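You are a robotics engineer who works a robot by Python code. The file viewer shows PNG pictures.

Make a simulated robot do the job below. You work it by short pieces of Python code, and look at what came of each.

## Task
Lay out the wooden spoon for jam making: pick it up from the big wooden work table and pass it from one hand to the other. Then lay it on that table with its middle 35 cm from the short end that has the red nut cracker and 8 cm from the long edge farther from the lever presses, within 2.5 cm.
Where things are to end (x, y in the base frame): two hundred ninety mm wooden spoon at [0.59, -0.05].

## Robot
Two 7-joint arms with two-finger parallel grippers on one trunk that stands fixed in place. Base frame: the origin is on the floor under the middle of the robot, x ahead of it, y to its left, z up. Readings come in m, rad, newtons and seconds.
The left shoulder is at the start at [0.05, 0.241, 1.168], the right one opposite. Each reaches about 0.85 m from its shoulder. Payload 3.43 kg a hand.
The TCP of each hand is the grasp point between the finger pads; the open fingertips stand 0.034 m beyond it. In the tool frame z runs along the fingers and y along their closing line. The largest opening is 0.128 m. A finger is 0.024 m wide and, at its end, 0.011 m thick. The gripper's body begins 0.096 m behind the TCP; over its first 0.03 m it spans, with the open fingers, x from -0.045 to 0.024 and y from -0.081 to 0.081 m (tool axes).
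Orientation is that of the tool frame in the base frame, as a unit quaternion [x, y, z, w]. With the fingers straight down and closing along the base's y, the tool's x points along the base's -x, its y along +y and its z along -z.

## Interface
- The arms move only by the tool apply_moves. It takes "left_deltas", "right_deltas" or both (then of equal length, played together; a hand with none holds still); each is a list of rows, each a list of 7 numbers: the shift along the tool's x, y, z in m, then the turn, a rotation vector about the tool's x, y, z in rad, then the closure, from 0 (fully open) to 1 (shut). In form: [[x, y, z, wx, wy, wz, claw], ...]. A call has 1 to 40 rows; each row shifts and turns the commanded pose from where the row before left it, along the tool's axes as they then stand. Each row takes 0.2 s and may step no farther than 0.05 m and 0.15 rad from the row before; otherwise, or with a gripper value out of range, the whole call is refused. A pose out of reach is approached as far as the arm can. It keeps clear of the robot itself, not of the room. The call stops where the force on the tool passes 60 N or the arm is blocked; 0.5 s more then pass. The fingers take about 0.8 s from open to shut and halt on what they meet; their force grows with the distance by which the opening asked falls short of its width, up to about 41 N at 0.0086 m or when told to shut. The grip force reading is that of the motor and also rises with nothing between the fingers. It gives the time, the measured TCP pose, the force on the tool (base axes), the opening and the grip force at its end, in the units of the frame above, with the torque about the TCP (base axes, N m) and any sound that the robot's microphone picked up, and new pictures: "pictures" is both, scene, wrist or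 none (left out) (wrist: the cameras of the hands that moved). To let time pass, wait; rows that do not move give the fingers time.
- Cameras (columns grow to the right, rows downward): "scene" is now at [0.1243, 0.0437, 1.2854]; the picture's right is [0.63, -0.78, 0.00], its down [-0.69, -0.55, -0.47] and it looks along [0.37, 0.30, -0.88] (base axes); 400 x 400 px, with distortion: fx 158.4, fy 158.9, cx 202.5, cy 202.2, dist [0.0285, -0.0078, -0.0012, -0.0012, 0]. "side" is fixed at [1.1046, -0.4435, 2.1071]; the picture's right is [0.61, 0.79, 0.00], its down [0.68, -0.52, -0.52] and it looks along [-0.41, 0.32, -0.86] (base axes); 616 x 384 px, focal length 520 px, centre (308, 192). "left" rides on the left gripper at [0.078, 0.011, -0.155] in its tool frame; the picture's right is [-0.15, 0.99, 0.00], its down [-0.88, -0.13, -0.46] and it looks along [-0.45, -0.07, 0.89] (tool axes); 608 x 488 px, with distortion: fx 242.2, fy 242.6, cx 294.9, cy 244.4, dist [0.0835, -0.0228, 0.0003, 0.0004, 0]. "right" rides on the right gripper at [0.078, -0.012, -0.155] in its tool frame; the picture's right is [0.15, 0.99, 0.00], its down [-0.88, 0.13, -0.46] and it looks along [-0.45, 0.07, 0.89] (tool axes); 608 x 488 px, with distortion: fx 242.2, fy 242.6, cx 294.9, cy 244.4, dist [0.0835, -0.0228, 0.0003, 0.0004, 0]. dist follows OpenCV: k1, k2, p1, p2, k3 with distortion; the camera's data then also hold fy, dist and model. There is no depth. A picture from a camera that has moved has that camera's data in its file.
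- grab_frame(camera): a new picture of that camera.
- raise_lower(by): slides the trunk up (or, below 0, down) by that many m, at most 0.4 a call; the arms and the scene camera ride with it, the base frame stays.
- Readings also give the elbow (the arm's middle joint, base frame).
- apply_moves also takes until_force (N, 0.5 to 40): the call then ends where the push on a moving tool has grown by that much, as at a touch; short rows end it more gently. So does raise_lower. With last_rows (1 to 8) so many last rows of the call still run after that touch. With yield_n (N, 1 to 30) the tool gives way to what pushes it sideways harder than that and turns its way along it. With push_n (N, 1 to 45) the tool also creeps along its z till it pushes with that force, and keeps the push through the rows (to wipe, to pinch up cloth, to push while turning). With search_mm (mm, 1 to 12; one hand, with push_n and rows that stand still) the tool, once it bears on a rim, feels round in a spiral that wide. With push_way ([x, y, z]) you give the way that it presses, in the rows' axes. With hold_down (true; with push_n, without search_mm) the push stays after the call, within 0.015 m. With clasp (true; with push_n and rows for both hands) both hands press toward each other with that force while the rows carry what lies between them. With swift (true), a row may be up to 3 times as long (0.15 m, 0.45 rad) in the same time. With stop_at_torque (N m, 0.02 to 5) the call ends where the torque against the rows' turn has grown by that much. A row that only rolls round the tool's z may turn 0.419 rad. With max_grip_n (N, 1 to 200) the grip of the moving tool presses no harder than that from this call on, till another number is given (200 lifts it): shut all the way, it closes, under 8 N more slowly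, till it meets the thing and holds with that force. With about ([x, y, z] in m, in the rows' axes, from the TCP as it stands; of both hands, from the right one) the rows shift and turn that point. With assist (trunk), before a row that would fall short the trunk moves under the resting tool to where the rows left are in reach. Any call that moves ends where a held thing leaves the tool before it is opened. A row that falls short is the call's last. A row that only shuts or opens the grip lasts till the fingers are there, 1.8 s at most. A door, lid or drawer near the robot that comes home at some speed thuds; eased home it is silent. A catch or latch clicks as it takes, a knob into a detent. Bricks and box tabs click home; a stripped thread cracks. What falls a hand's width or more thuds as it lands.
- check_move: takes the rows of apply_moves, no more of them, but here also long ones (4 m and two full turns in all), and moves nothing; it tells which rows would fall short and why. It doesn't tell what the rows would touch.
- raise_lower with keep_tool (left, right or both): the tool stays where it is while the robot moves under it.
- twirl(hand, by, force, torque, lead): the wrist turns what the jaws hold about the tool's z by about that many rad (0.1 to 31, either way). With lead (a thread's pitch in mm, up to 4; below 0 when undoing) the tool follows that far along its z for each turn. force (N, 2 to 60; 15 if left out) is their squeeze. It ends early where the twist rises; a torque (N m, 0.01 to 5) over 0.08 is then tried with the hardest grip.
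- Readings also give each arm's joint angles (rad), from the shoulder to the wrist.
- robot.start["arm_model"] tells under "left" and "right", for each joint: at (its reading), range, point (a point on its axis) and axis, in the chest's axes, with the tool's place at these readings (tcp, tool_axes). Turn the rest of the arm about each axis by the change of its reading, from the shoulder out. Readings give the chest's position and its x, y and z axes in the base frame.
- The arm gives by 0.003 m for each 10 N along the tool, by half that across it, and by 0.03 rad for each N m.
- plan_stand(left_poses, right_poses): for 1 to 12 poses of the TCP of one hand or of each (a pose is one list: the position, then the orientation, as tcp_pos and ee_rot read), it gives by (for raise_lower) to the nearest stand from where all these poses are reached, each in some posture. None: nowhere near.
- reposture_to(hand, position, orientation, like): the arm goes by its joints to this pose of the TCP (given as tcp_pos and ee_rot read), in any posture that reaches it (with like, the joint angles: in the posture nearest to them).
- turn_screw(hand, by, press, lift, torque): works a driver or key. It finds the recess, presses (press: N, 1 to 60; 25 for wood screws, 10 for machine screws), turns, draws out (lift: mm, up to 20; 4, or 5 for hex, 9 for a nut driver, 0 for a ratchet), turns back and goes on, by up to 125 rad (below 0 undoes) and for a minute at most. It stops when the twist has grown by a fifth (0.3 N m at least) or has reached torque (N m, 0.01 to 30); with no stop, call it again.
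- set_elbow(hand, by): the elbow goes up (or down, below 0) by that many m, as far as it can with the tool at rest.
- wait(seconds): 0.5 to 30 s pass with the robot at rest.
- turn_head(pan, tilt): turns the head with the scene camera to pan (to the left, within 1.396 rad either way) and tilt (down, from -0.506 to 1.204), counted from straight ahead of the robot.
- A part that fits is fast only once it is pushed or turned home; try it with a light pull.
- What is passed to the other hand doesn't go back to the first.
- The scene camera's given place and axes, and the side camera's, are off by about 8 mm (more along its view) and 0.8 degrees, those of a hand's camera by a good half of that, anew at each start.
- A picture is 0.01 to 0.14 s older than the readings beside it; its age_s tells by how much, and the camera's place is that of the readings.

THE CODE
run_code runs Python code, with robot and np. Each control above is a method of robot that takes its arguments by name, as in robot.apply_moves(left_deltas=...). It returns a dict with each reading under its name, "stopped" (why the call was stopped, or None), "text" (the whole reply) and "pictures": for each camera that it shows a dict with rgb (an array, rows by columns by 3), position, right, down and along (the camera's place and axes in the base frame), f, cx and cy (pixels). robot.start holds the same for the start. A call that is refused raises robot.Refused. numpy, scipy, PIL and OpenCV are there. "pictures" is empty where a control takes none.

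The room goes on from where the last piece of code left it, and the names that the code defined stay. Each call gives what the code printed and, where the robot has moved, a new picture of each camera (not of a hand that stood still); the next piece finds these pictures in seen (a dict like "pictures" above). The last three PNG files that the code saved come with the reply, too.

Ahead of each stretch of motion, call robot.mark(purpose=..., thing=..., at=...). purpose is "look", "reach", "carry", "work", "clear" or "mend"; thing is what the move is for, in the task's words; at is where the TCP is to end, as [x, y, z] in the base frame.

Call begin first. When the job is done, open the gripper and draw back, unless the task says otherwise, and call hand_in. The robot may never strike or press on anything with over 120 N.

Request:
begin()

```text
The code runs in /workdir/runs/start0.
clock: 0.0
left_tcp_pos: [0.4761, 0.177, 1.1054]
left_ee_rot: [0.001, 1.0, 0.001, 0.0]
left_contact_force: [0.3, -0.5, -0.4]
left_wrist_torque: [-0.04, 0.01, 0.0]
left_grip_width: 0.128
left_finger_force: 0.1
left_joint angles: [2.229, 0.576, -1.97, 1.548, -1.031, 1.583, -2.278]
left_elbow: [0.2697, 0.3933, 1.3282]
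right_tcp_pos: [0.3475, -0.1318, 1.1182]
right_ee_rot: [0.0, 1.0, 0.0, 0.0]
right_contact_force: [-0.2, 0.3, 0.3]
right_wrist_torque: [-0.06, -0.02, -0.02]
right_grip_width: 0.1281
right_finger_force: 0.1
right_joint angles: [2.011, 0.663, -1.436, 1.984, 2.061, -1.785, 1.4]
right_elbow: [0.2808, -0.4185, 1.2804]
trunk travel left (down, up): [-0.34, 0.061]
chest position: [0.0005, 0.0002, 1.1692]
chest axes: [[1.0, 0.0, 0.0], [0.0, 1.0, 0.0], [0.0, 0.0, 1.0]]
head pan, tilt: [0.677, 1.077]
at 0 s; pictures: scene, right, left, side
```

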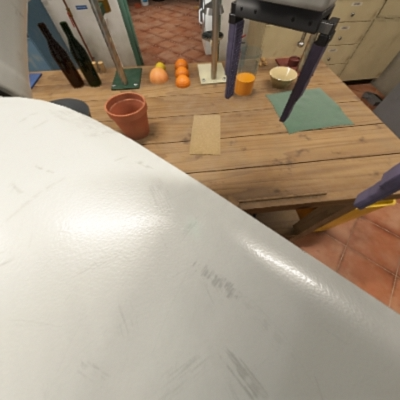

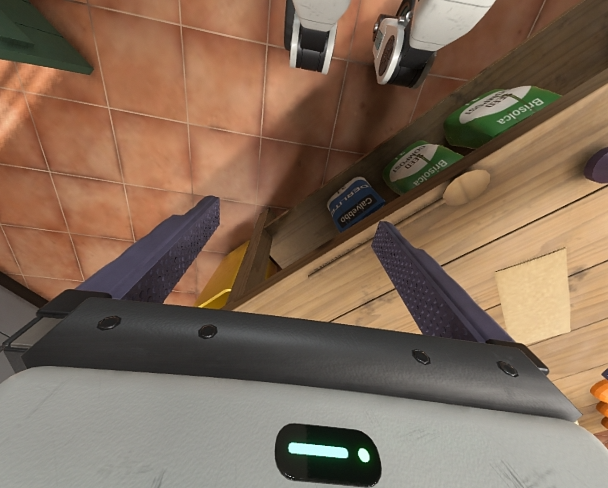

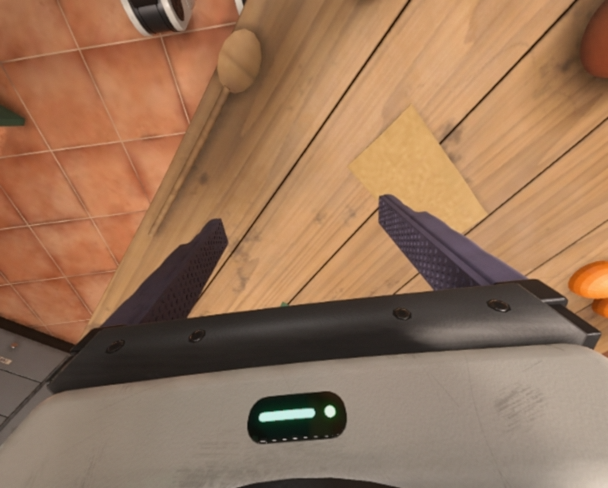

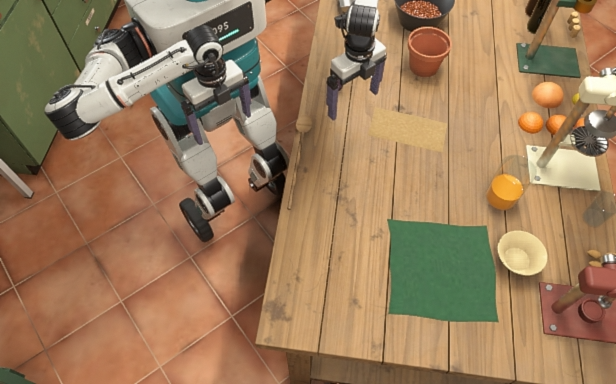

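```python
from PIL import Image
import cv2
S=robot.start
print(S.keys())
for k,v in S['pictures'].items():
    print(k,{a:(b if a!='rgb' else b.shape) for a,b in v.items()})
print(S['arm_model'])
for k in ['side','left','right']:
    im=Image.fromarray(S['pictures'][k]['rgb']); im.resize((im.width*2,im.height*2),Image.LANCZOS).save(k+'0.png')
```

```text
dict_keys(['stopped', 'text', 'clock', 'left_tcp_pos', 'left_ee_rot', 'left_contact_force', 'left_wrist_torque', 'left_grip_width', 'left_finger_force', 'left_joint angles', 'left_elbow', 'right_tcp_pos', 'right_ee_rot', 'right_contact_force', 'right_wrist_torque', 'right_grip_width', 'right_finger_force', 'right_joint angles', 'right_elbow', 'trunk travel left (down, up)', 'chest position', 'chest axes', 'head pan, tilt', 'pictures', 'arm_model'])
scene {'position': array([0.1243, 0.0437, 1.2854]), 'right': array([ 0.6269, -0.7791,  0.    ]), 'down': array([-0.6859, -0.5519, -0.4742]), 'along': array([ 0.3694,  0.2973, -0.8804]), 'f': 158.4, 'cx': 202.5, 'cy': 202.2, 'fy': 158.9, 'dist': array([ 0.0285, -0.0078, -0.0012, -0.0012,  0.    ]), 'model': 'radial', 'age_s': 0.045, 'rgb': (400, 400, 3)}
right {'position': array([ 0.2696, -0.1453,  1.2738]), 'right': array([-0.1468,  0.9892,  0.    ]), 'down': array([0.8806, 0.1307, 0.4556]), 'along': array([ 0.4506,  0.0669, -0.8903]), 'f': 242.2, 'cx': 294.9, 'cy': 244.4, 'fy': 242.6, 'dist': array([ 0.0835, -0.0228,  0.0003,  0.0004,  0.    ]), 'model': 'radial', 'age_s': 0.031, 'rgb': (488, 608, 3)}
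left {'position': array([0.3979, 0.1891, 1.26  ]), 'right': array([1.472e-01, 9.891e-01, 3.000e-04]), 'down': array([ 0.8804, -0.1311,  0.4557]), 'along': array([ 0.4508, -0.0667, -0.8901]), 'f': 242.2, 'cx': 294.9, 'cy': 244.4, 'fy': 242.6, 'dist': array([ 0.0835, -0.0228,  0.0003,  0.0004,  0.    ]), 'model': 'radial', 'age_s': 0.033, 'rgb': (488, 608, 3)}
side {'position': array([ 1.1046, -0.4435,  2.1071]), 'right': array([0.6082, 0.7938, 0.    ]), 'down': array([ 0.6789, -0.5202, -0.5181]), 'along': array([-0.4113,  0.3151, -0.8553]), 'f': 520.1, 'cx': 308.0, 'cy': 192.0, 'age_s': 0.08, 'rgb': (384, 616, 3)}
{'left': {'at': [2.22966, 0.57631, -1.96978, 1.54811, -1.03201, 1.58266, -2.27783], 'range': [[-1.15192, 2.96706], [-0.40143, 2.56563], [-2.56563, 2.56563], [0.03491, 2.51327], [-2.86234, 2.86234], [-2.00713, 2.00713], [-3.00197, 3.00197]], 'point': [[0.05, 0.1767, 0.0], [0.05, 0.2411, 0.0], [0.1117, 0.2918, 0.0477], [0.2682, 0.3946, 0.1591], [0.3436, 0.3329, 0.1705], [0.4761, 0.1779, 0.173], [0.4761, 0.1779, 0.118]], 'axis': [[0.0, -1.0, 0.0], [-0.6122, 0.0, 0.7907], [-0.663, -0.545, -0.5133], [0.3968, 0.3257, -0.8582], [-0.6497, 0.7601, -0.012], [0.7601, 0.6498, 0.0001], [-0.0001, 0.0, 1.0]], 'slides': [False, False, False, False, False, False, False], 'tcp': [0.4761, 0.1779, -0.063], 'tool_axes': [[-1.0, -0.0003, -0.0001], [-0.0003, 1.0, 0.0], [0.0001, 0.0, -1.0]]}, 'right': {'at': [2.01027, 0.6634, -1.43623, 1.98461, 2.06141, -1.78582, 1.39906], 'range': [[-1.15192, 2.96706], [-0.40143, 2.56563], [-2.56563, 2.56563], [0.03491, 2.51327], [-2.86234, 2.86234], [-2.00713, 2.00713], [-3.00197, 3.00197]], 'point': [[0.05, -0.1768, 0.0], [0.05, -0.2412, 0.0], [0.1163, -0.2984, 0.0312], [0.281, -0.4164, 0.1116], [0.314, -0.329, 0.1413], [0.348, -0.1327, 0.185], [0.348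, -0.1326, 0.13]], 'axis': [[0.0, -1.0, 0.0], [0.4255, 0.0, -0.905], [0.7131, -0.6157, 0.3353], [-0.4964, -0.1057, 0.8616], [0.1666, 0.9625, 0.2141], [0.9853, -0.1706, 0.0], [0.0001, 0.0006, -1.0]], 'slides': [False, False, False, False, False, False, False], 'tcp': [0.348, -0.1325, -0.051], 'tool_axes': [[-1.0, -0.0003, -0.0001], [-0.0003, 1.0, 0.0006], [0.0001, 0.0006, -1.0]]}}
at 0 s; pictures: side0.png, left0.png, right0.png
```

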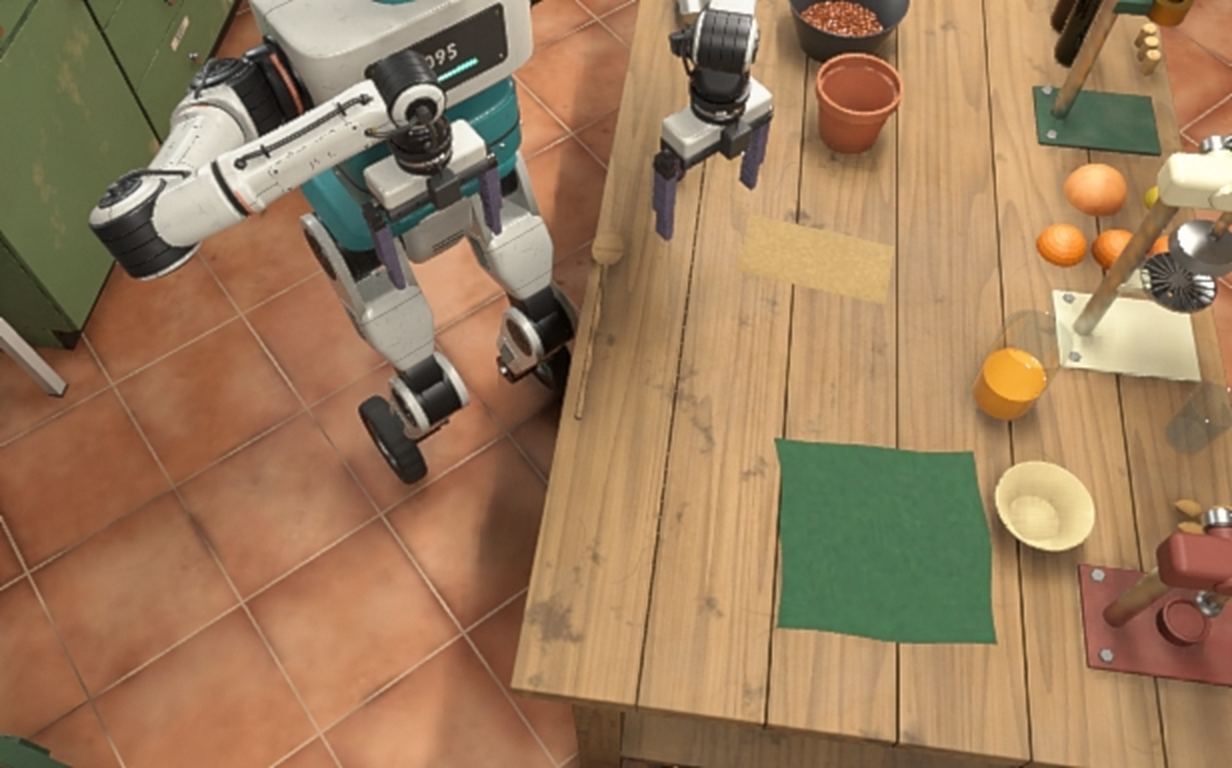

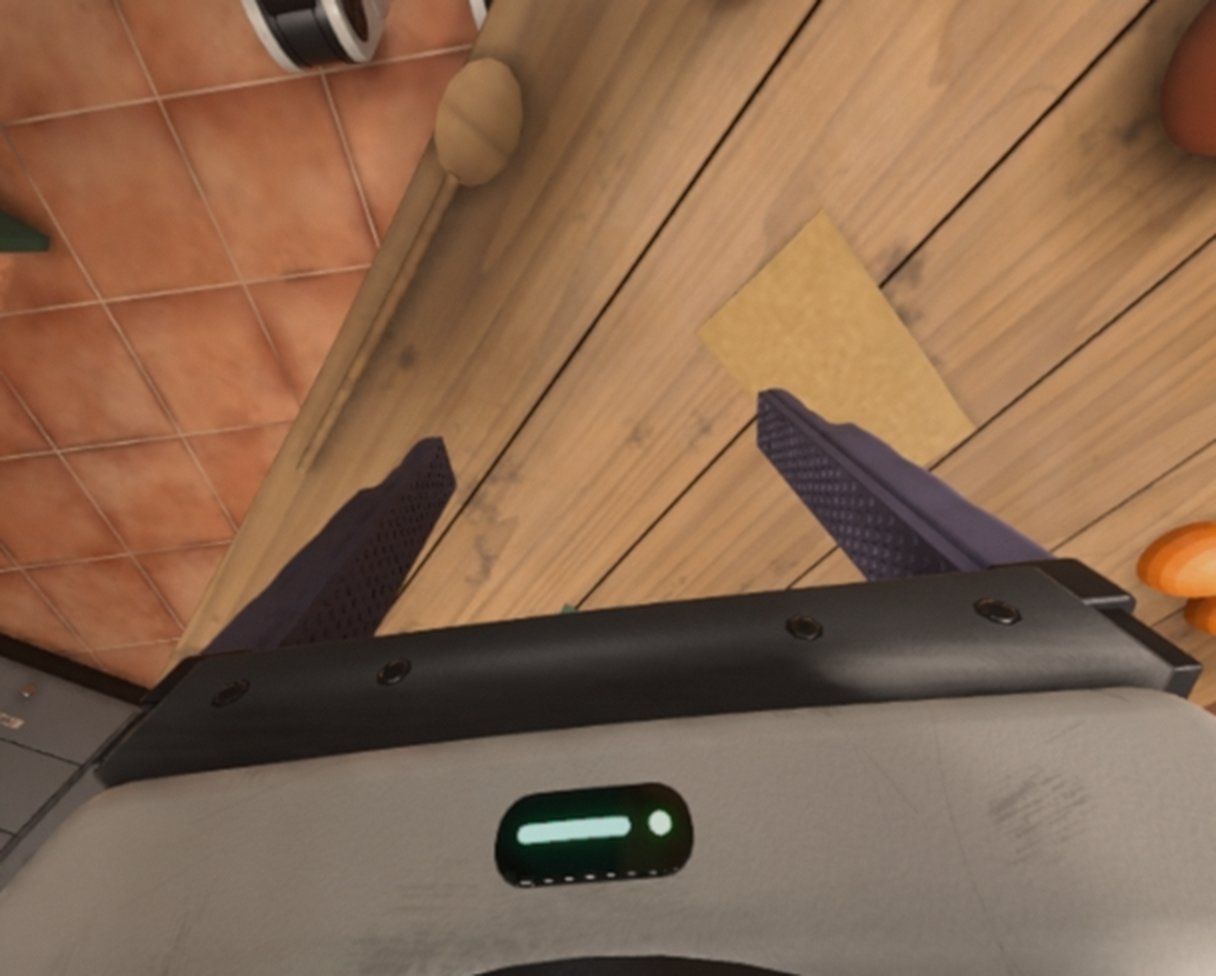

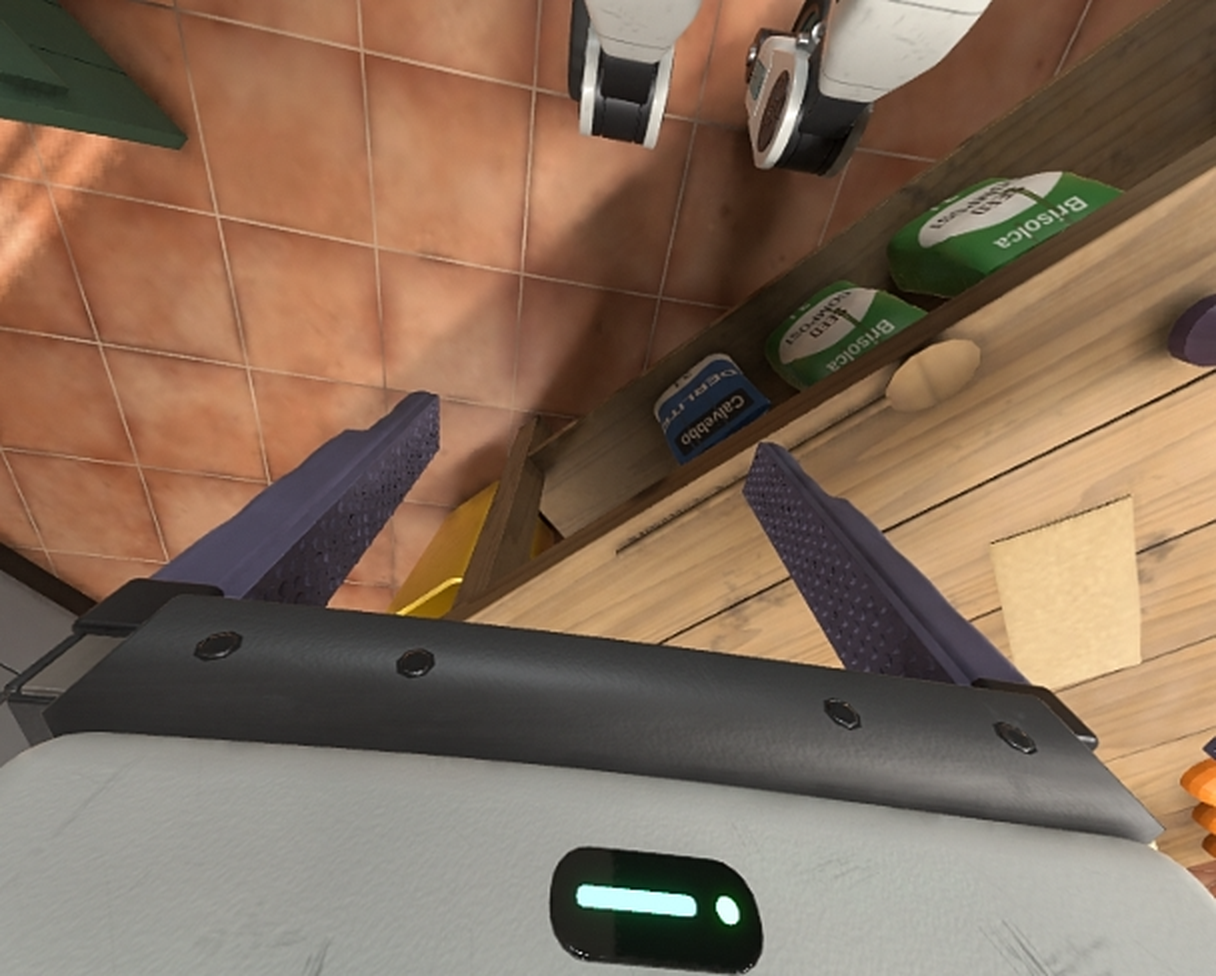

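```python
P0=S['pictures']
def ray(c,u,v):
    fy=c.get('fy',c['f'])
    K=np.array([[c['f'],0,c['cx']],[0,fy,c['cy']],[0,0,1.]])
    d=np.array(c.get('dist',np.zeros(5)),float)
    x,y=cv2.undistortPointsIter(np.array([[[u,v]]],float),K,d,None,None,(3,100,1e-9))[0,0]
    r=x*np.array(c['right'])+y*np.array(c['down'])+np.array(c['along'])
    return np.array(c['position']),r/np.linalg.norm(r)
def proj(c,p):
    fy=c.get('fy',c['f'])
    K=np.array([[c['f'],0,c['cx']],[0,fy,c['cy']],[0,0,1.]])
    d=np.array(c.get('dist',np.zeros(5)),float)
    q=np.array(p,float).reshape(-1,3)-c['position']
    q=np.stack([q@c['right'],q@c['down'],q@c['along']],1)
    return cv2.projectPoints(q,np.zeros(3),np.zeros(3),K,d)[0].reshape(-1,2)
def onz(c,u,v,z):
    o,r=ray(c,u,v); return o+r*(z-o[2])/r[2]
def tri(rs):
    A=np.zeros((3,3));b=np.zeros(3)
    for o,r in rs:
        M=np.eye(3)-np.outer(r,r);A+=M;b+=M@o
    p=np.linalg.solve(A,b)
    return p,[float(np.linalg.norm(np.cross(p-o,r))) for o,r in rs]
def crop(c,box,s,name):
    im=Image.fromarray(c['rgb']).crop(box); im=im.resize((im.width*s,im.height*s),Image.BICUBIC); im.save(name)
np.set_printoptions(precision=4,suppress=True)
def h(u,v): return ((u+.5)/2-.5,(v+.5)/2-.5)
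feats={'paperA':dict(side=(738,267),left=(698,332),right=(990,543)),
'paperB':dict(side=(749,215),left=(822,209),right=(1131,495)),
'paperC':dict(side=(894,247),left=(975,429),right=(1141,662)),
'handle_end':dict(side=(578,417),left=(303,467),right=(616,548)),
'bowl':dict(side=(608,248),left=(479,121),right=(933,375)),
}
for n,f in feats.items():
    print(n,tri([ray(P0[k],*h(*uv)) for k,uv in f.items()]), tri([ray(P0[k],*h(*uv)) for k,uv in f.items() if k!='side']))
crop(P0['left'],(120,10,290,260),5,'a.png')
crop(P0['right'],(290,150,510,300),6,'b.png')
crop(P0['side'],(260,100,340,220),9,'c.png')
```

```text
paperA (array([0.4693, 0.2615, 0.8856]), [0.008998834237474582, 0.0030905207168555886, 0.006601927862360219]) (array([0.4716, 0.2604, 0.8773]), [0.0005847448178770111, 0.0005847448178771117])
paperB (array([0.4049, 0.3424, 0.8874]), [0.005936683548144234, 0.0033274317248740727, 0.0035521123074670684]) (array([0.406 , 0.3421, 0.8826]), [0.0012811493024841721, 0.0012811493024841884])
paperC (array([0.581 , 0.4742, 0.8833]), [0.007093904659755377, 0.003965163638369585, 0.003220983625602274]) (array([0.5809, 0.4701, 0.8823]), [7.959050371392821e-05, 7.959050371400229e-05])
handle_end (array([ 0.5288, -0.0734,  0.8852]), [0.007490269269687828, 0.0037845080068020977, 0.009264292744902853]) (array([ 0.5358, -0.0805,  0.8712]), [0.0012905840731304962, 0.0012905840731304288])
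bowl (array([0.3283, 0.1326, 0.8927]), [0.004964244275662126, 0.002216538371263518, 0.004179780773088657]) (array([0.3288, 0.1314, 0.8869]), [0.0006869589789552714, 0.0006869589789553777])
at 0 s; pictures: a.png, b.png, c.png
```

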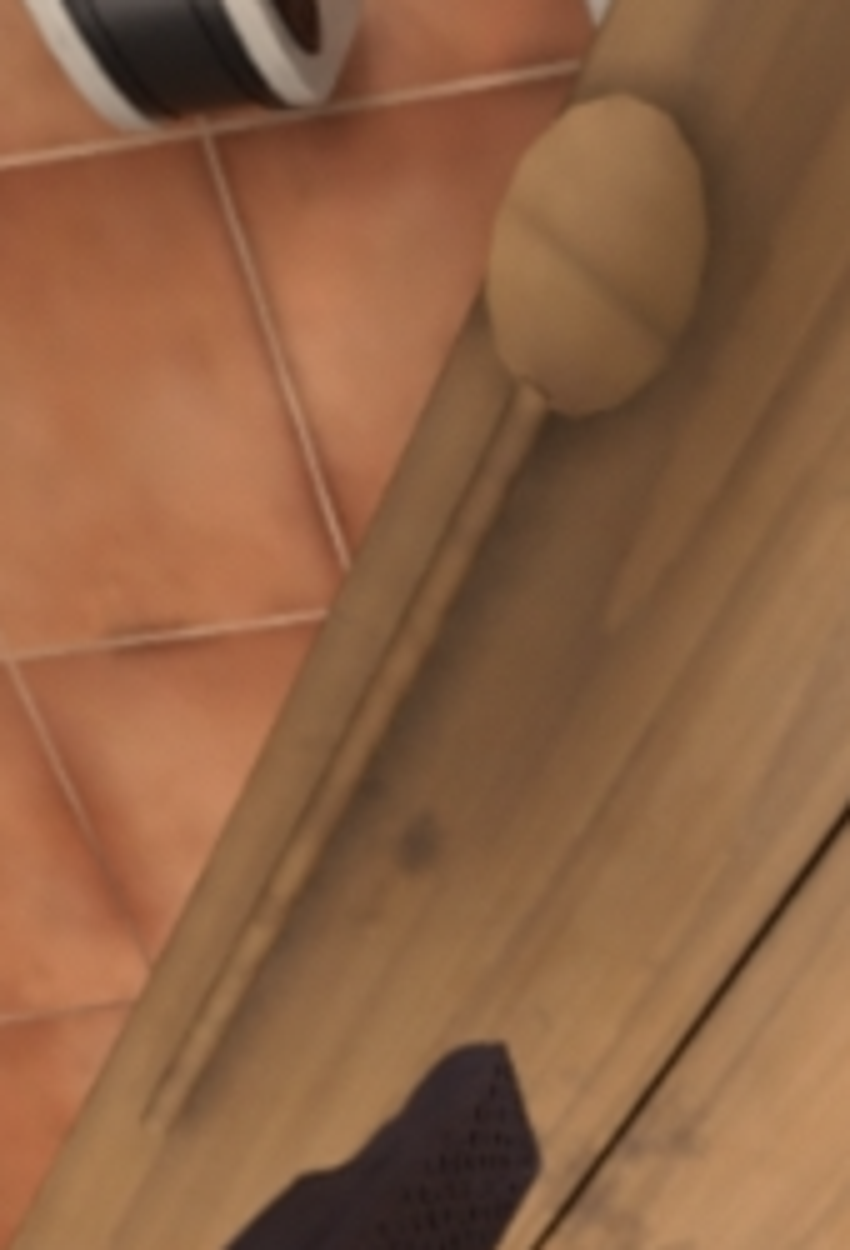

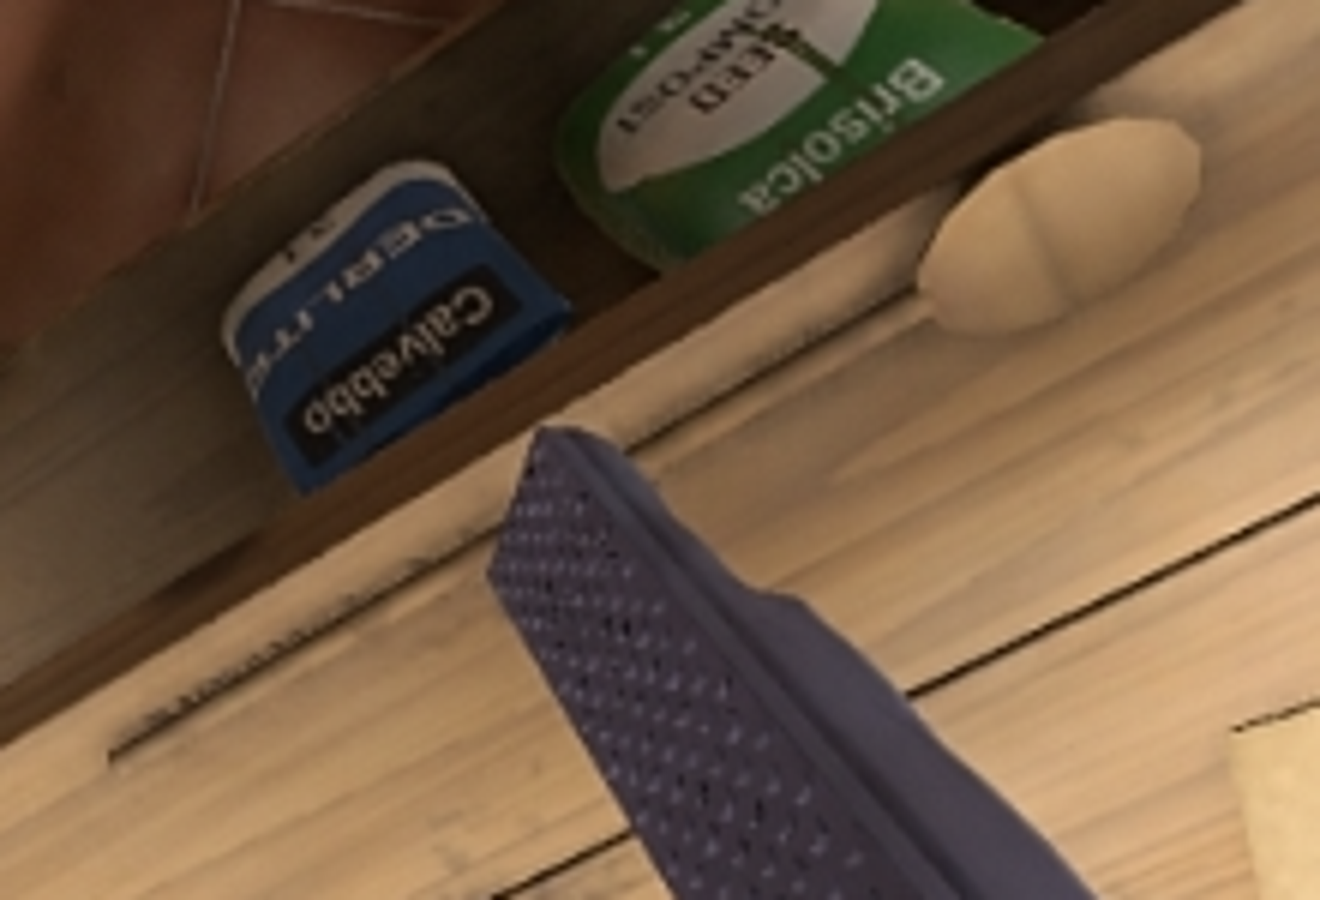

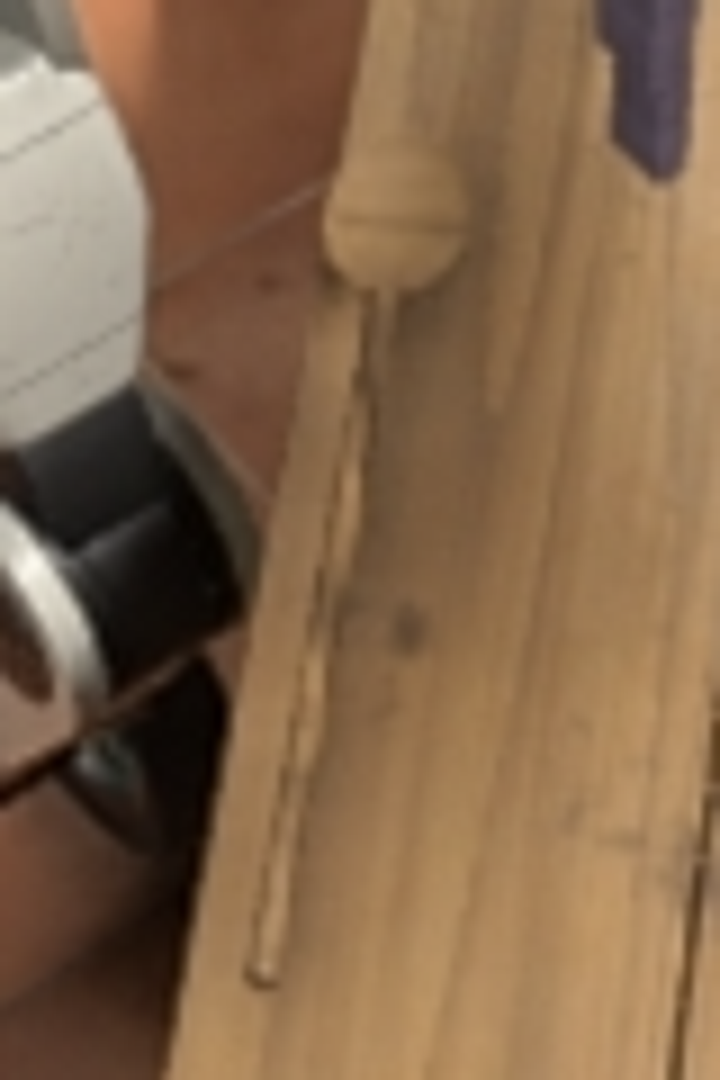

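```python
def cp(box,s,u,v): return (box[0]+(u+.5)/s-.5, box[1]+(v+.5)/s-.5)
bl=(120,10);br=(290,150);bs=(260,100)
F={'end':dict(left=cp(bl,5,157,1127),right=cp(br,6,110,762),side=cp(bs,9,262,975)),
'neck':dict(left=cp(bl,5,535,392),right=cp(br,6,928,305),side=cp(bs,9,382,290)),
'tip':dict(left=cp(bl,5,655,108),right=cp(br,6,1192,135),side=cp(bs,9,407,145)),
'creaseNear':dict(left=cp(bl,5,500,203),right=cp(br,6,1005,160),side=cp(bs,9,325,220)),
'creaseFar':dict(left=cp(bl,5,672,342),right=cp(br,6,1075,315),side=cp(bs,9,466,228))}
for n,f in F.items():
    print(n,tri([ray(P0[k],*uv) for k,uv in f.items()]), tri([ray(P0[k],*uv) for k,uv in f.items() if k!='side']))
def ortho(c,z,x0=0.2,x1=1.1,y0=-0.5,y1=0.5,res=0.001):
    xs=np.arange(x1,x0,-res); ys=np.arange(y1,y0,-res)
    X,Y=np.meshgrid(xs,ys,indexing='ij')
    p=np.stack([X.ravel(),Y.ravel(),np.full(X.size,z)],1)
    q=p-c['position']; q=np.stack([q@c['right'],q@c['down'],q@c['along']],1)
    x=q[:,0]/q[:,2];y=q[:,1]/q[:,2];r2=x*x+y*y
    k1,k2,p1,p2,k3=c.get('dist',np.zeros(5))
    f=1+k1*r2+k2*r2*r2
    u=c['f']*(x*f+2*p1*x*y+p2*(r2+2*x*x))+c['cx']; v=c.get('fy',c['f'])*(y*f+p1*(r2+2*y*y)+2*p2*x*y)+c['cy']
    bad=(q[:,2]<0.01)|(r2>3.2); u[bad]=-9;v[bad]=-9
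    im=cv2.remap(c['rgb'],u.reshape(X.shape).astype('f4'),v.reshape(X.shape).astype('f4'),cv2.INTER_CUBIC)
    return im
for k in ['side','left','right']:
    im=ortho(P0[k],0.88).copy()
    for g in range(0,1000,100):
        im[:,g]=(im[:,g]*0.6+100).astype('u1')
        if g<900: im[g,:]=(im[g,:]*0.6+100).astype('u1')
    cv2.circle(im,(int(500+50),int(1100-590)),25,(255,0,0),1)
    Image.fromarray(im).save('o_'+k+'.png')
```

```text
end (array([ 0.5306, -0.0731,  0.8898]), [0.004072451646861615, 0.008600666229610447, 0.006636989785561695]) (array([ 0.5382, -0.0795,  0.8758]), [0.0003185376874375997, 0.0003185376874374767])
neck (array([0.3517, 0.1093, 0.8948]), [0.0030304653305979366, 0.005165054402165994, 0.0056649406474501]) (array([0.3531, 0.1083, 0.8866]), [0.0007331370495139912, 0.0007331370495141434])
tip (array([0.3044, 0.1533, 0.8916]), [0.0032618639497322063, 0.004189240703359211, 0.005553862072341829]) (array([0.3043, 0.1516, 0.8865]), [0.0017153837725128302, 0.0017153837725127888])
creaseNear (array([0.3152, 0.1123, 0.8927]), [0.0033873374695008317, 0.004836047809853922, 0.0057635030094156095]) (array([0.3157, 0.1108, 0.8856]), [0.0014997915295575372, 0.0014997915295575466])
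creaseFar (array([0.3482, 0.1459, 0.8961]), [0.00154925673081813, 0.005005327013002225, 0.005429029730758878]) (array([0.3492, 0.145 , 0.8891]), [0.00031765120258590585, 0.00031765120258588227])
at 0 s; pictures: o_side.png, o_left.png, o_right.png
```

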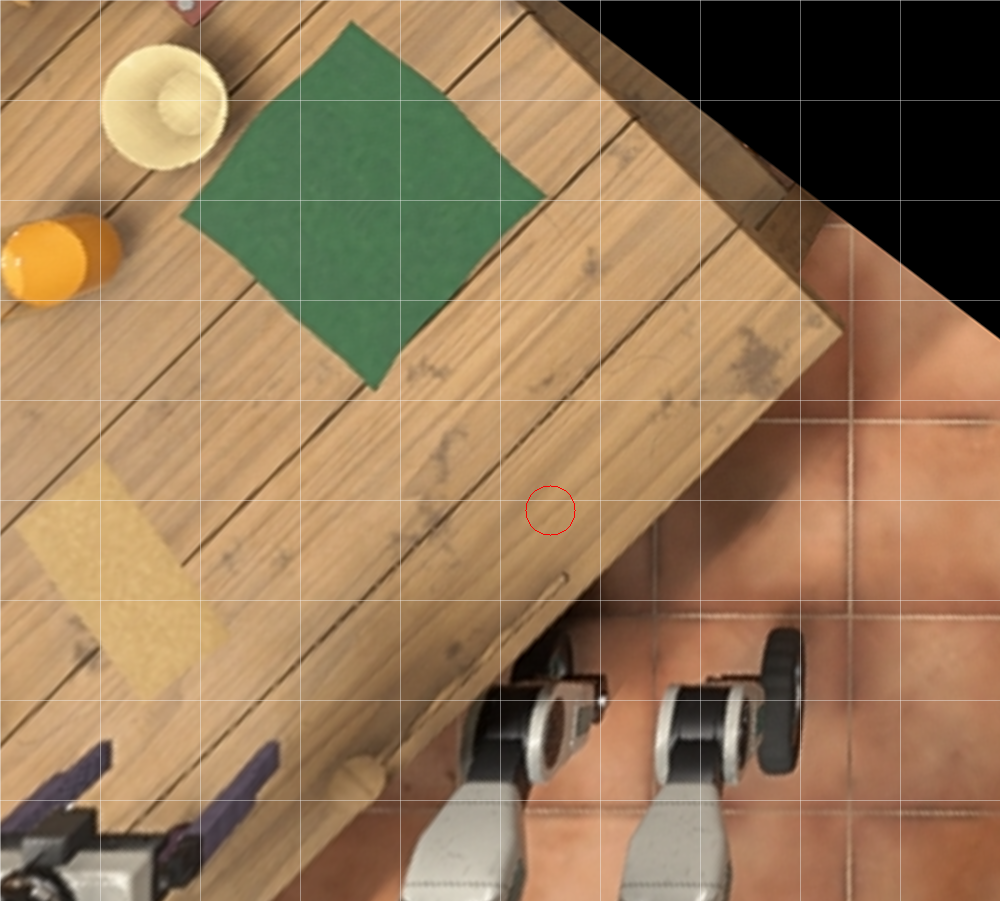

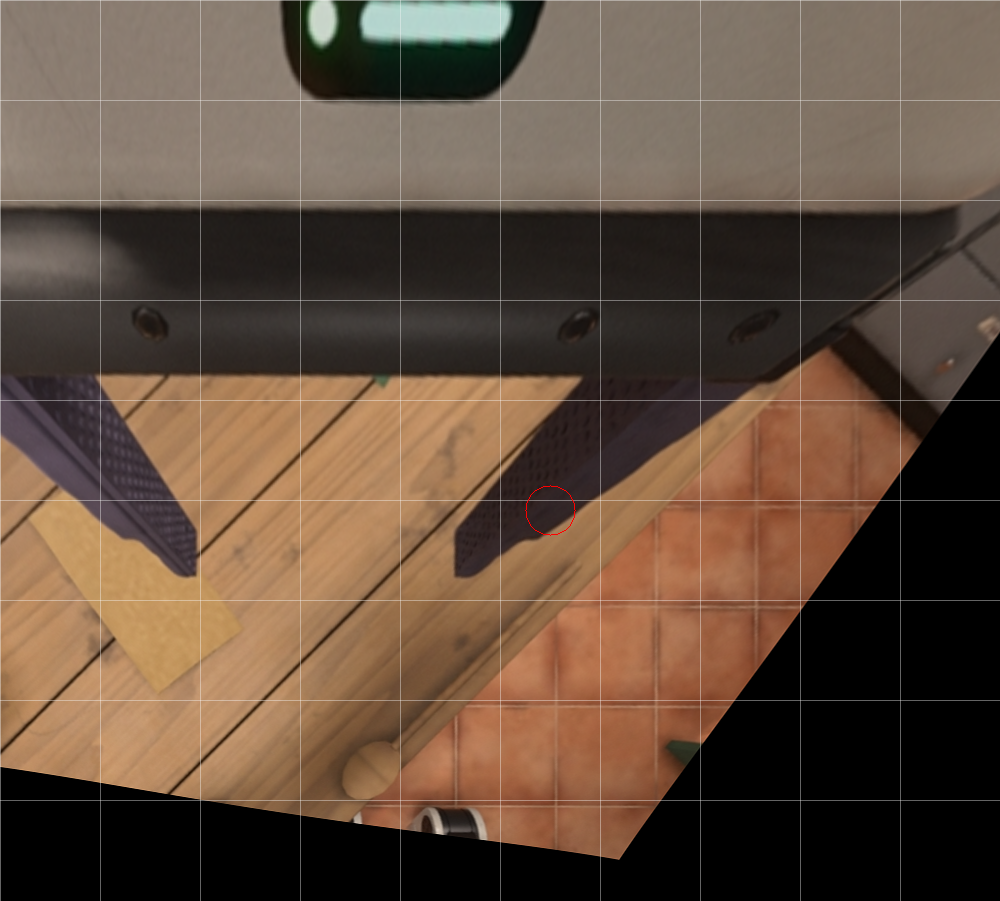

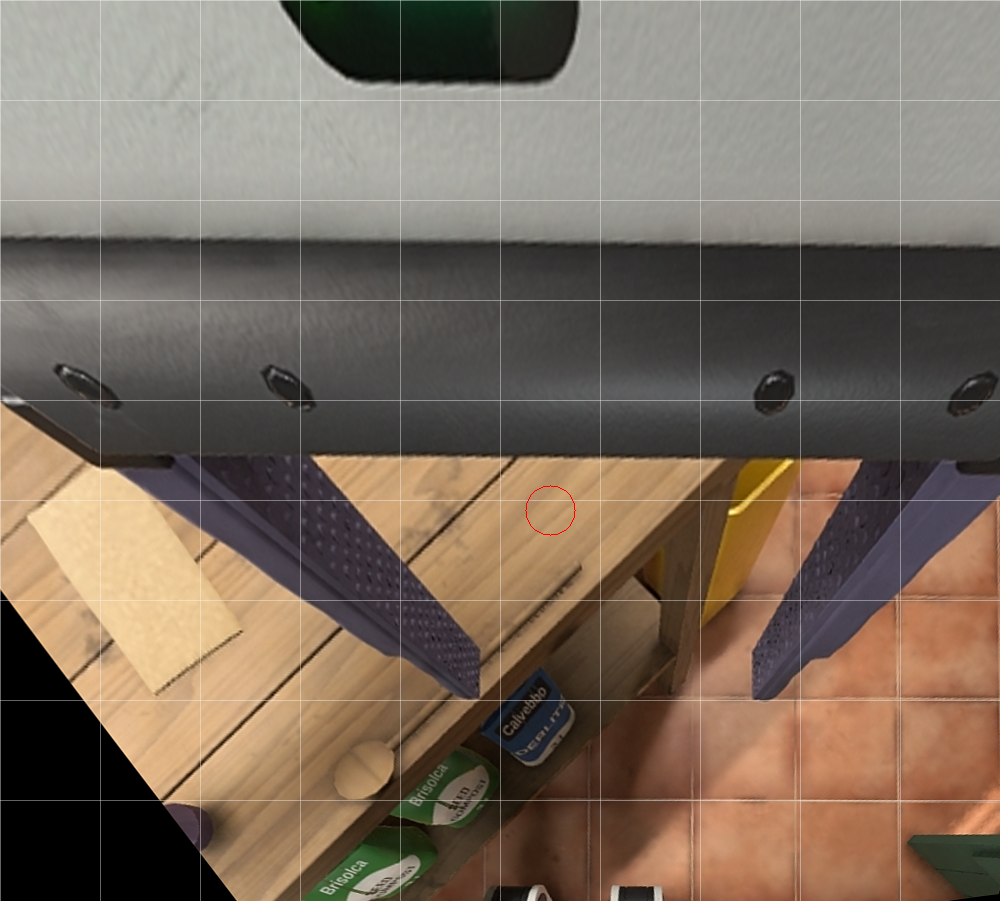

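```python
from scipy.spatial.transform import Rotation as Rot, Slerp
R0=Rot.from_quat([0,1,0,0])
def ori(yaw,lean=0.):
    # lean>0: the hand's body leans to the tool's +x (camera) side
    return Rot.from_euler('z',yaw,degrees=True)*R0*Rot.from_euler('y',-lean,degrees=True)
def pose(r,hand): return np.array(r[hand+'_tcp_pos']),Rot.from_quat(r[hand+'_ee_rot'])
def cl(w): return float(np.clip(1-w/0.128,0,1))
def bez(pts,t):
    pts=[np.array(p,float) for p in pts]
    while len(pts)>1: pts=[a*(1-t)+b*t for a,b in zip(pts[:-1],pts[1:])]
    return pts[0]
def path(p0,r0,pts,r1,c0,c1,n,rot_end=1.0,rot_start=0.0):
    ts=np.linspace(0,1,201); B=np.array([bez([p0]+list(pts),t) for t in ts])
    L=np.r_[0,np.cumsum(np.linalg.norm(np.diff(B,axis=0),axis=1))]+ts*1e-9
    sl=Slerp([0,1],Rot.concatenate([r0,r1])); out=[]
    ease=lambda t:0.5-0.5*np.cos(np.pi*np.clip(t,0,1))
    for i in range(1,n+1):
        s=ease(i/n); p=np.array([np.interp(s*L[-1],L,B[:,k]) for k in range(3)])
        out.append((p,sl(ease((i/n-rot_start)/(rot_end-rot_start))),c0+(c1-c0)*min(1,i/n/0.8)))
    return out
def rows(p0,r0,poses):
    out=[];p,r=p0,r0
    for q,s,c in poses:
        out.append([*map(float,r.inv().apply(q-p)),*map(float,(r.inv()*s).as_rotvec()),float(c)]);p,r=q,s
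    a=np.array(out); assert np.linalg.norm(a[:,:3],axis=1).max()<=0.05 and np.linalg.norm(a[:,3:6],axis=1).max()<=0.15,(np.linalg.norm(a[:,:3],axis=1).max(),np.linalg.norm(a[:,3:6],axis=1).max())
    return out
E=np.array([0.534,-0.078]);T=np.array([0.304,0.152]);U=(T-E)/np.linalg.norm(T-E);print(U,np.linalg.norm(T-E))
print(ori(-45,28).as_matrix())
G=E+U*0.12
pl,rl=pose(S,'left');pr,rr=pose(S,'right')
Rpre=np.r_[G,0.88+0.034+0.06]
Lwait=np.array([0.43,0.215,1.11])
A_r=path(pr,rr,[Rpre+[0,0,0.07],Rpre],ori(-45),0,cl(0.045),11)
A_l=path(pl,rl,[Lwait],ori(-25,15),0,cl(0.05),11)
print(robot.check_move(left_deltas=rows(pl,rl,A_l),right_deltas=rows(pr,rr,A_r))['text'])
def longrows(p0,r0,poses):
    out=[];p,r=p0,r0
    for q,s,c in poses:
        q=np.array(q,float)
        out.append([*map(float,r.inv().apply(q-p)),*map(float,(r.inv()*s).as_rotvec()),float(c)]);p,r=q,s
    return out
U3=np.r_[U,0]
for lean in (25,30):
    RL=ori(-45,lean); zl=RL.apply([0,0,1])
    Hr=np.array([0.53,0.0,1.0]); Hl=Hr+0.1*U3
    Pl=np.array([0.59,-0.05,0.887])+0.0575*U3
    seqR=[(Rpre,ori(-45),.65),(np.r_[G,0.915],ori(-45),.93),(Hr+[0,0,0.03],ori(-45),.93),(Hr+[0,0,0.03],ori(-45),.93),(Hr+[0,0,0.08]-0.02*U3,ori(-45),.65),([0.45,-0.22,1.12],ori(-30),.65),([0.45,-0.22,1.12],ori(-30),.65)]
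    seqL=[(Lwait,ori(-25,15),.6),(Lwait,ori(-25,15),.6),(Hl-0.08*zl,RL,.6),(Hl-0.03*zl,RL,.93),(Hl-0.03*zl,RL,.93),(Hl-0.03*zl,RL,.93),(Pl-0.03*zl,RL,.93)]
    c=robot.check_move(left_deltas=longrows(pl,rl,seqL),right_deltas=longrows(pr,rr,seqR));print(lean,c)
```

```text
[-0.7071  0.7071] 0.3252691193458119
[[-0.6243  0.7071  0.332 ]
 [ 0.6243  0.7071 -0.332 ]
 [-0.4695  0.     -0.8829]]
every row is in reach
25 {'stopped': None, 'text': 'every row is in reach', 'every row is in reach': '', 'pictures': {}}
30 {'stopped': None, 'text': 'every row is in reach', 'every row is in reach': '', 'pictures': {}}
at 0 s; pictures: scene, side
```

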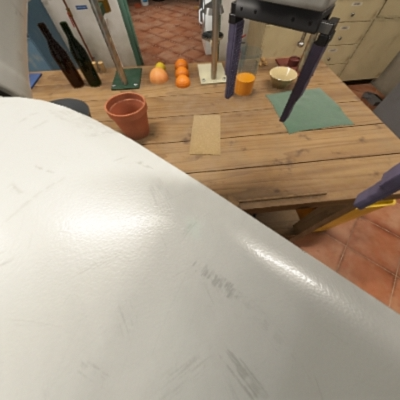

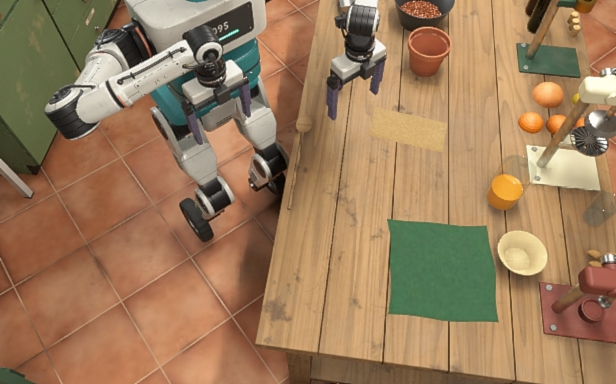

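```python
robot.mark(purpose='reach',thing='wooden spoon',at=[float(G[0]),float(G[1]),0.915])
Rpre=np.r_[G,0.88+0.034+0.045]
A_r=path(pr,rr,[Rpre+[0,0,0.08],Rpre],ori(-45),0,cl(0.04),11)
A_l=path(pl,rl,[Lwait],ori(-25,15),0,cl(0.045),8); A_l+= [A_l[-1]]*3
r=robot.apply_moves(left_deltas=rows(pl,rl,A_l),right_deltas=rows(pr,rr,A_r))
print(r['text'])
```

```text
clock: 2.7
left_tcp_pos: [0.4297, 0.2147, 1.11]
left_ee_rot: [0.214, 0.968, -0.029, 0.128]
left_contact_force: [0.2, 0.1, 0.0]
left_wrist_torque: [0.0, 0.01, -0.01]
left_grip_width: 0.0447
left_finger_force: 0.1
left_joint angles: [2.309, 0.951, -1.885, 1.991, -1.211, 1.454, -2.578]
left_elbow: [0.1983, 0.4835, 1.2942]
right_tcp_pos: [0.4512, 0.0069, 0.9568]
right_ee_rot: [0.382, 0.924, 0.001, -0.001]
right_contact_force: [0.0, -0.5, -0.5]
right_wrist_torque: [0.0, 0.03, 0.02]
right_grip_width: 0.0404
right_finger_force: 0.1
right_joint angles: [1.759, 0.178, -1.733, 1.51, 1.766, -1.454, 2.086]
right_elbow: [0.3557, -0.2776, 1.2267]
left joints allow a turn about the tool's z of: [0.349, -5.76]
right joints allow a turn about the tool's z of: [0.873, -5.061]
trunk travel left (down, up): [-0.34, 0.061]
chest position: [-0.0003, 0.0001, 1.1698]
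chest axes: [[1.0, 0.0, -0.0001], [0.0, 1.0, 0.0], [0.0001, 0.0, 1.0]]
head pan, tilt: [0.677, 1.077]
at 3 s; pictures: scene, right, left, side
```

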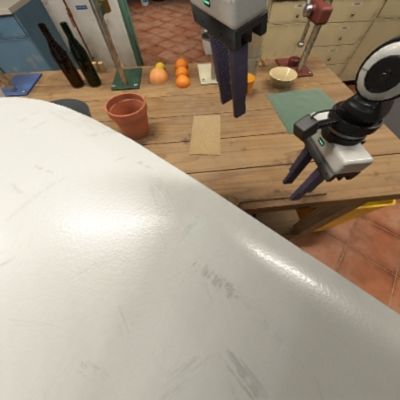

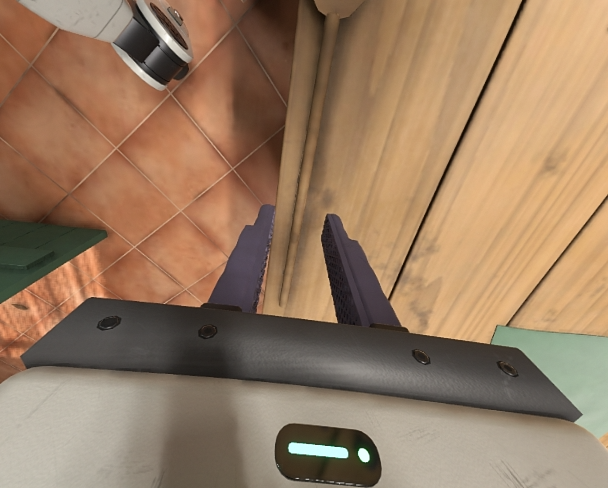

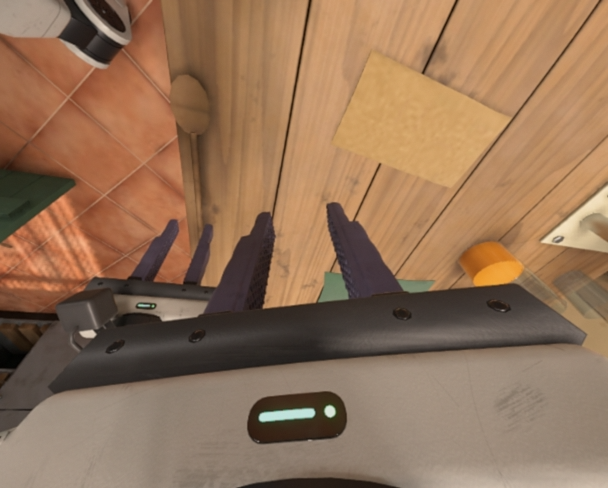

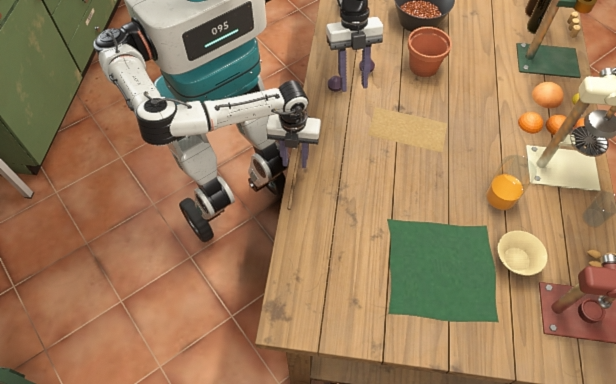

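```python
P1=dict(seen); r1=r
pr,rr=pose(r,'right');pl,rl=pose(r,'left')
def overlay(c,box,s,pts,name):
    im=Image.fromarray(c['rgb']).crop(box); im=np.array(im.resize((im.width*s,im.height*s),Image.BICUBIC))
    for p,col in pts:
        for u,v in proj(c,p):
            cv2.circle(im,(int(round((u-box[0]+.5)*s-.5)),int(round((v-box[1]+.5)*s-.5))),3,col,-1)
    Image.fromarray(im).save(name)
def tips(r,hand):
    p,R=pose(r,hand);w=r[hand+'_grip_width']/2
    return np.array([p+R.apply([x,y,0.034]) for x in(-.012,.012) for y in(-w,w)])
line=np.array([np.r_[E+U*s,0.885] for s in (0,0.06,0.12,0.18,0.26,0.325)])
overlay(P1['right'],(220,0,400,330),4,[(tips(r,'right'),(0,255,0)),(line,(255,0,0))],'a.png')
overlay(P1['left'],(130,50,370,300),5,[(tips(r,'right'),(0,255,0)),(tips(r,'left'),(0,255,255)),(line,(255,0,0))],'b.png')
overlay(P1['scene'],(200,80,360,230),7,[(tips(r,'right'),(0,255,0)),(tips(r,'left'),(0,255,255)),(line,(255,0,0))],'c.png')
print(P1['right']['position'],pr+rr.apply([0.078,-0.012,-0.155]))
```

```text
[0.388  0.0515 1.1133] [0.3877 0.0531 1.112 ]
at 3 s; pictures: a.png, b.png, c.png
```

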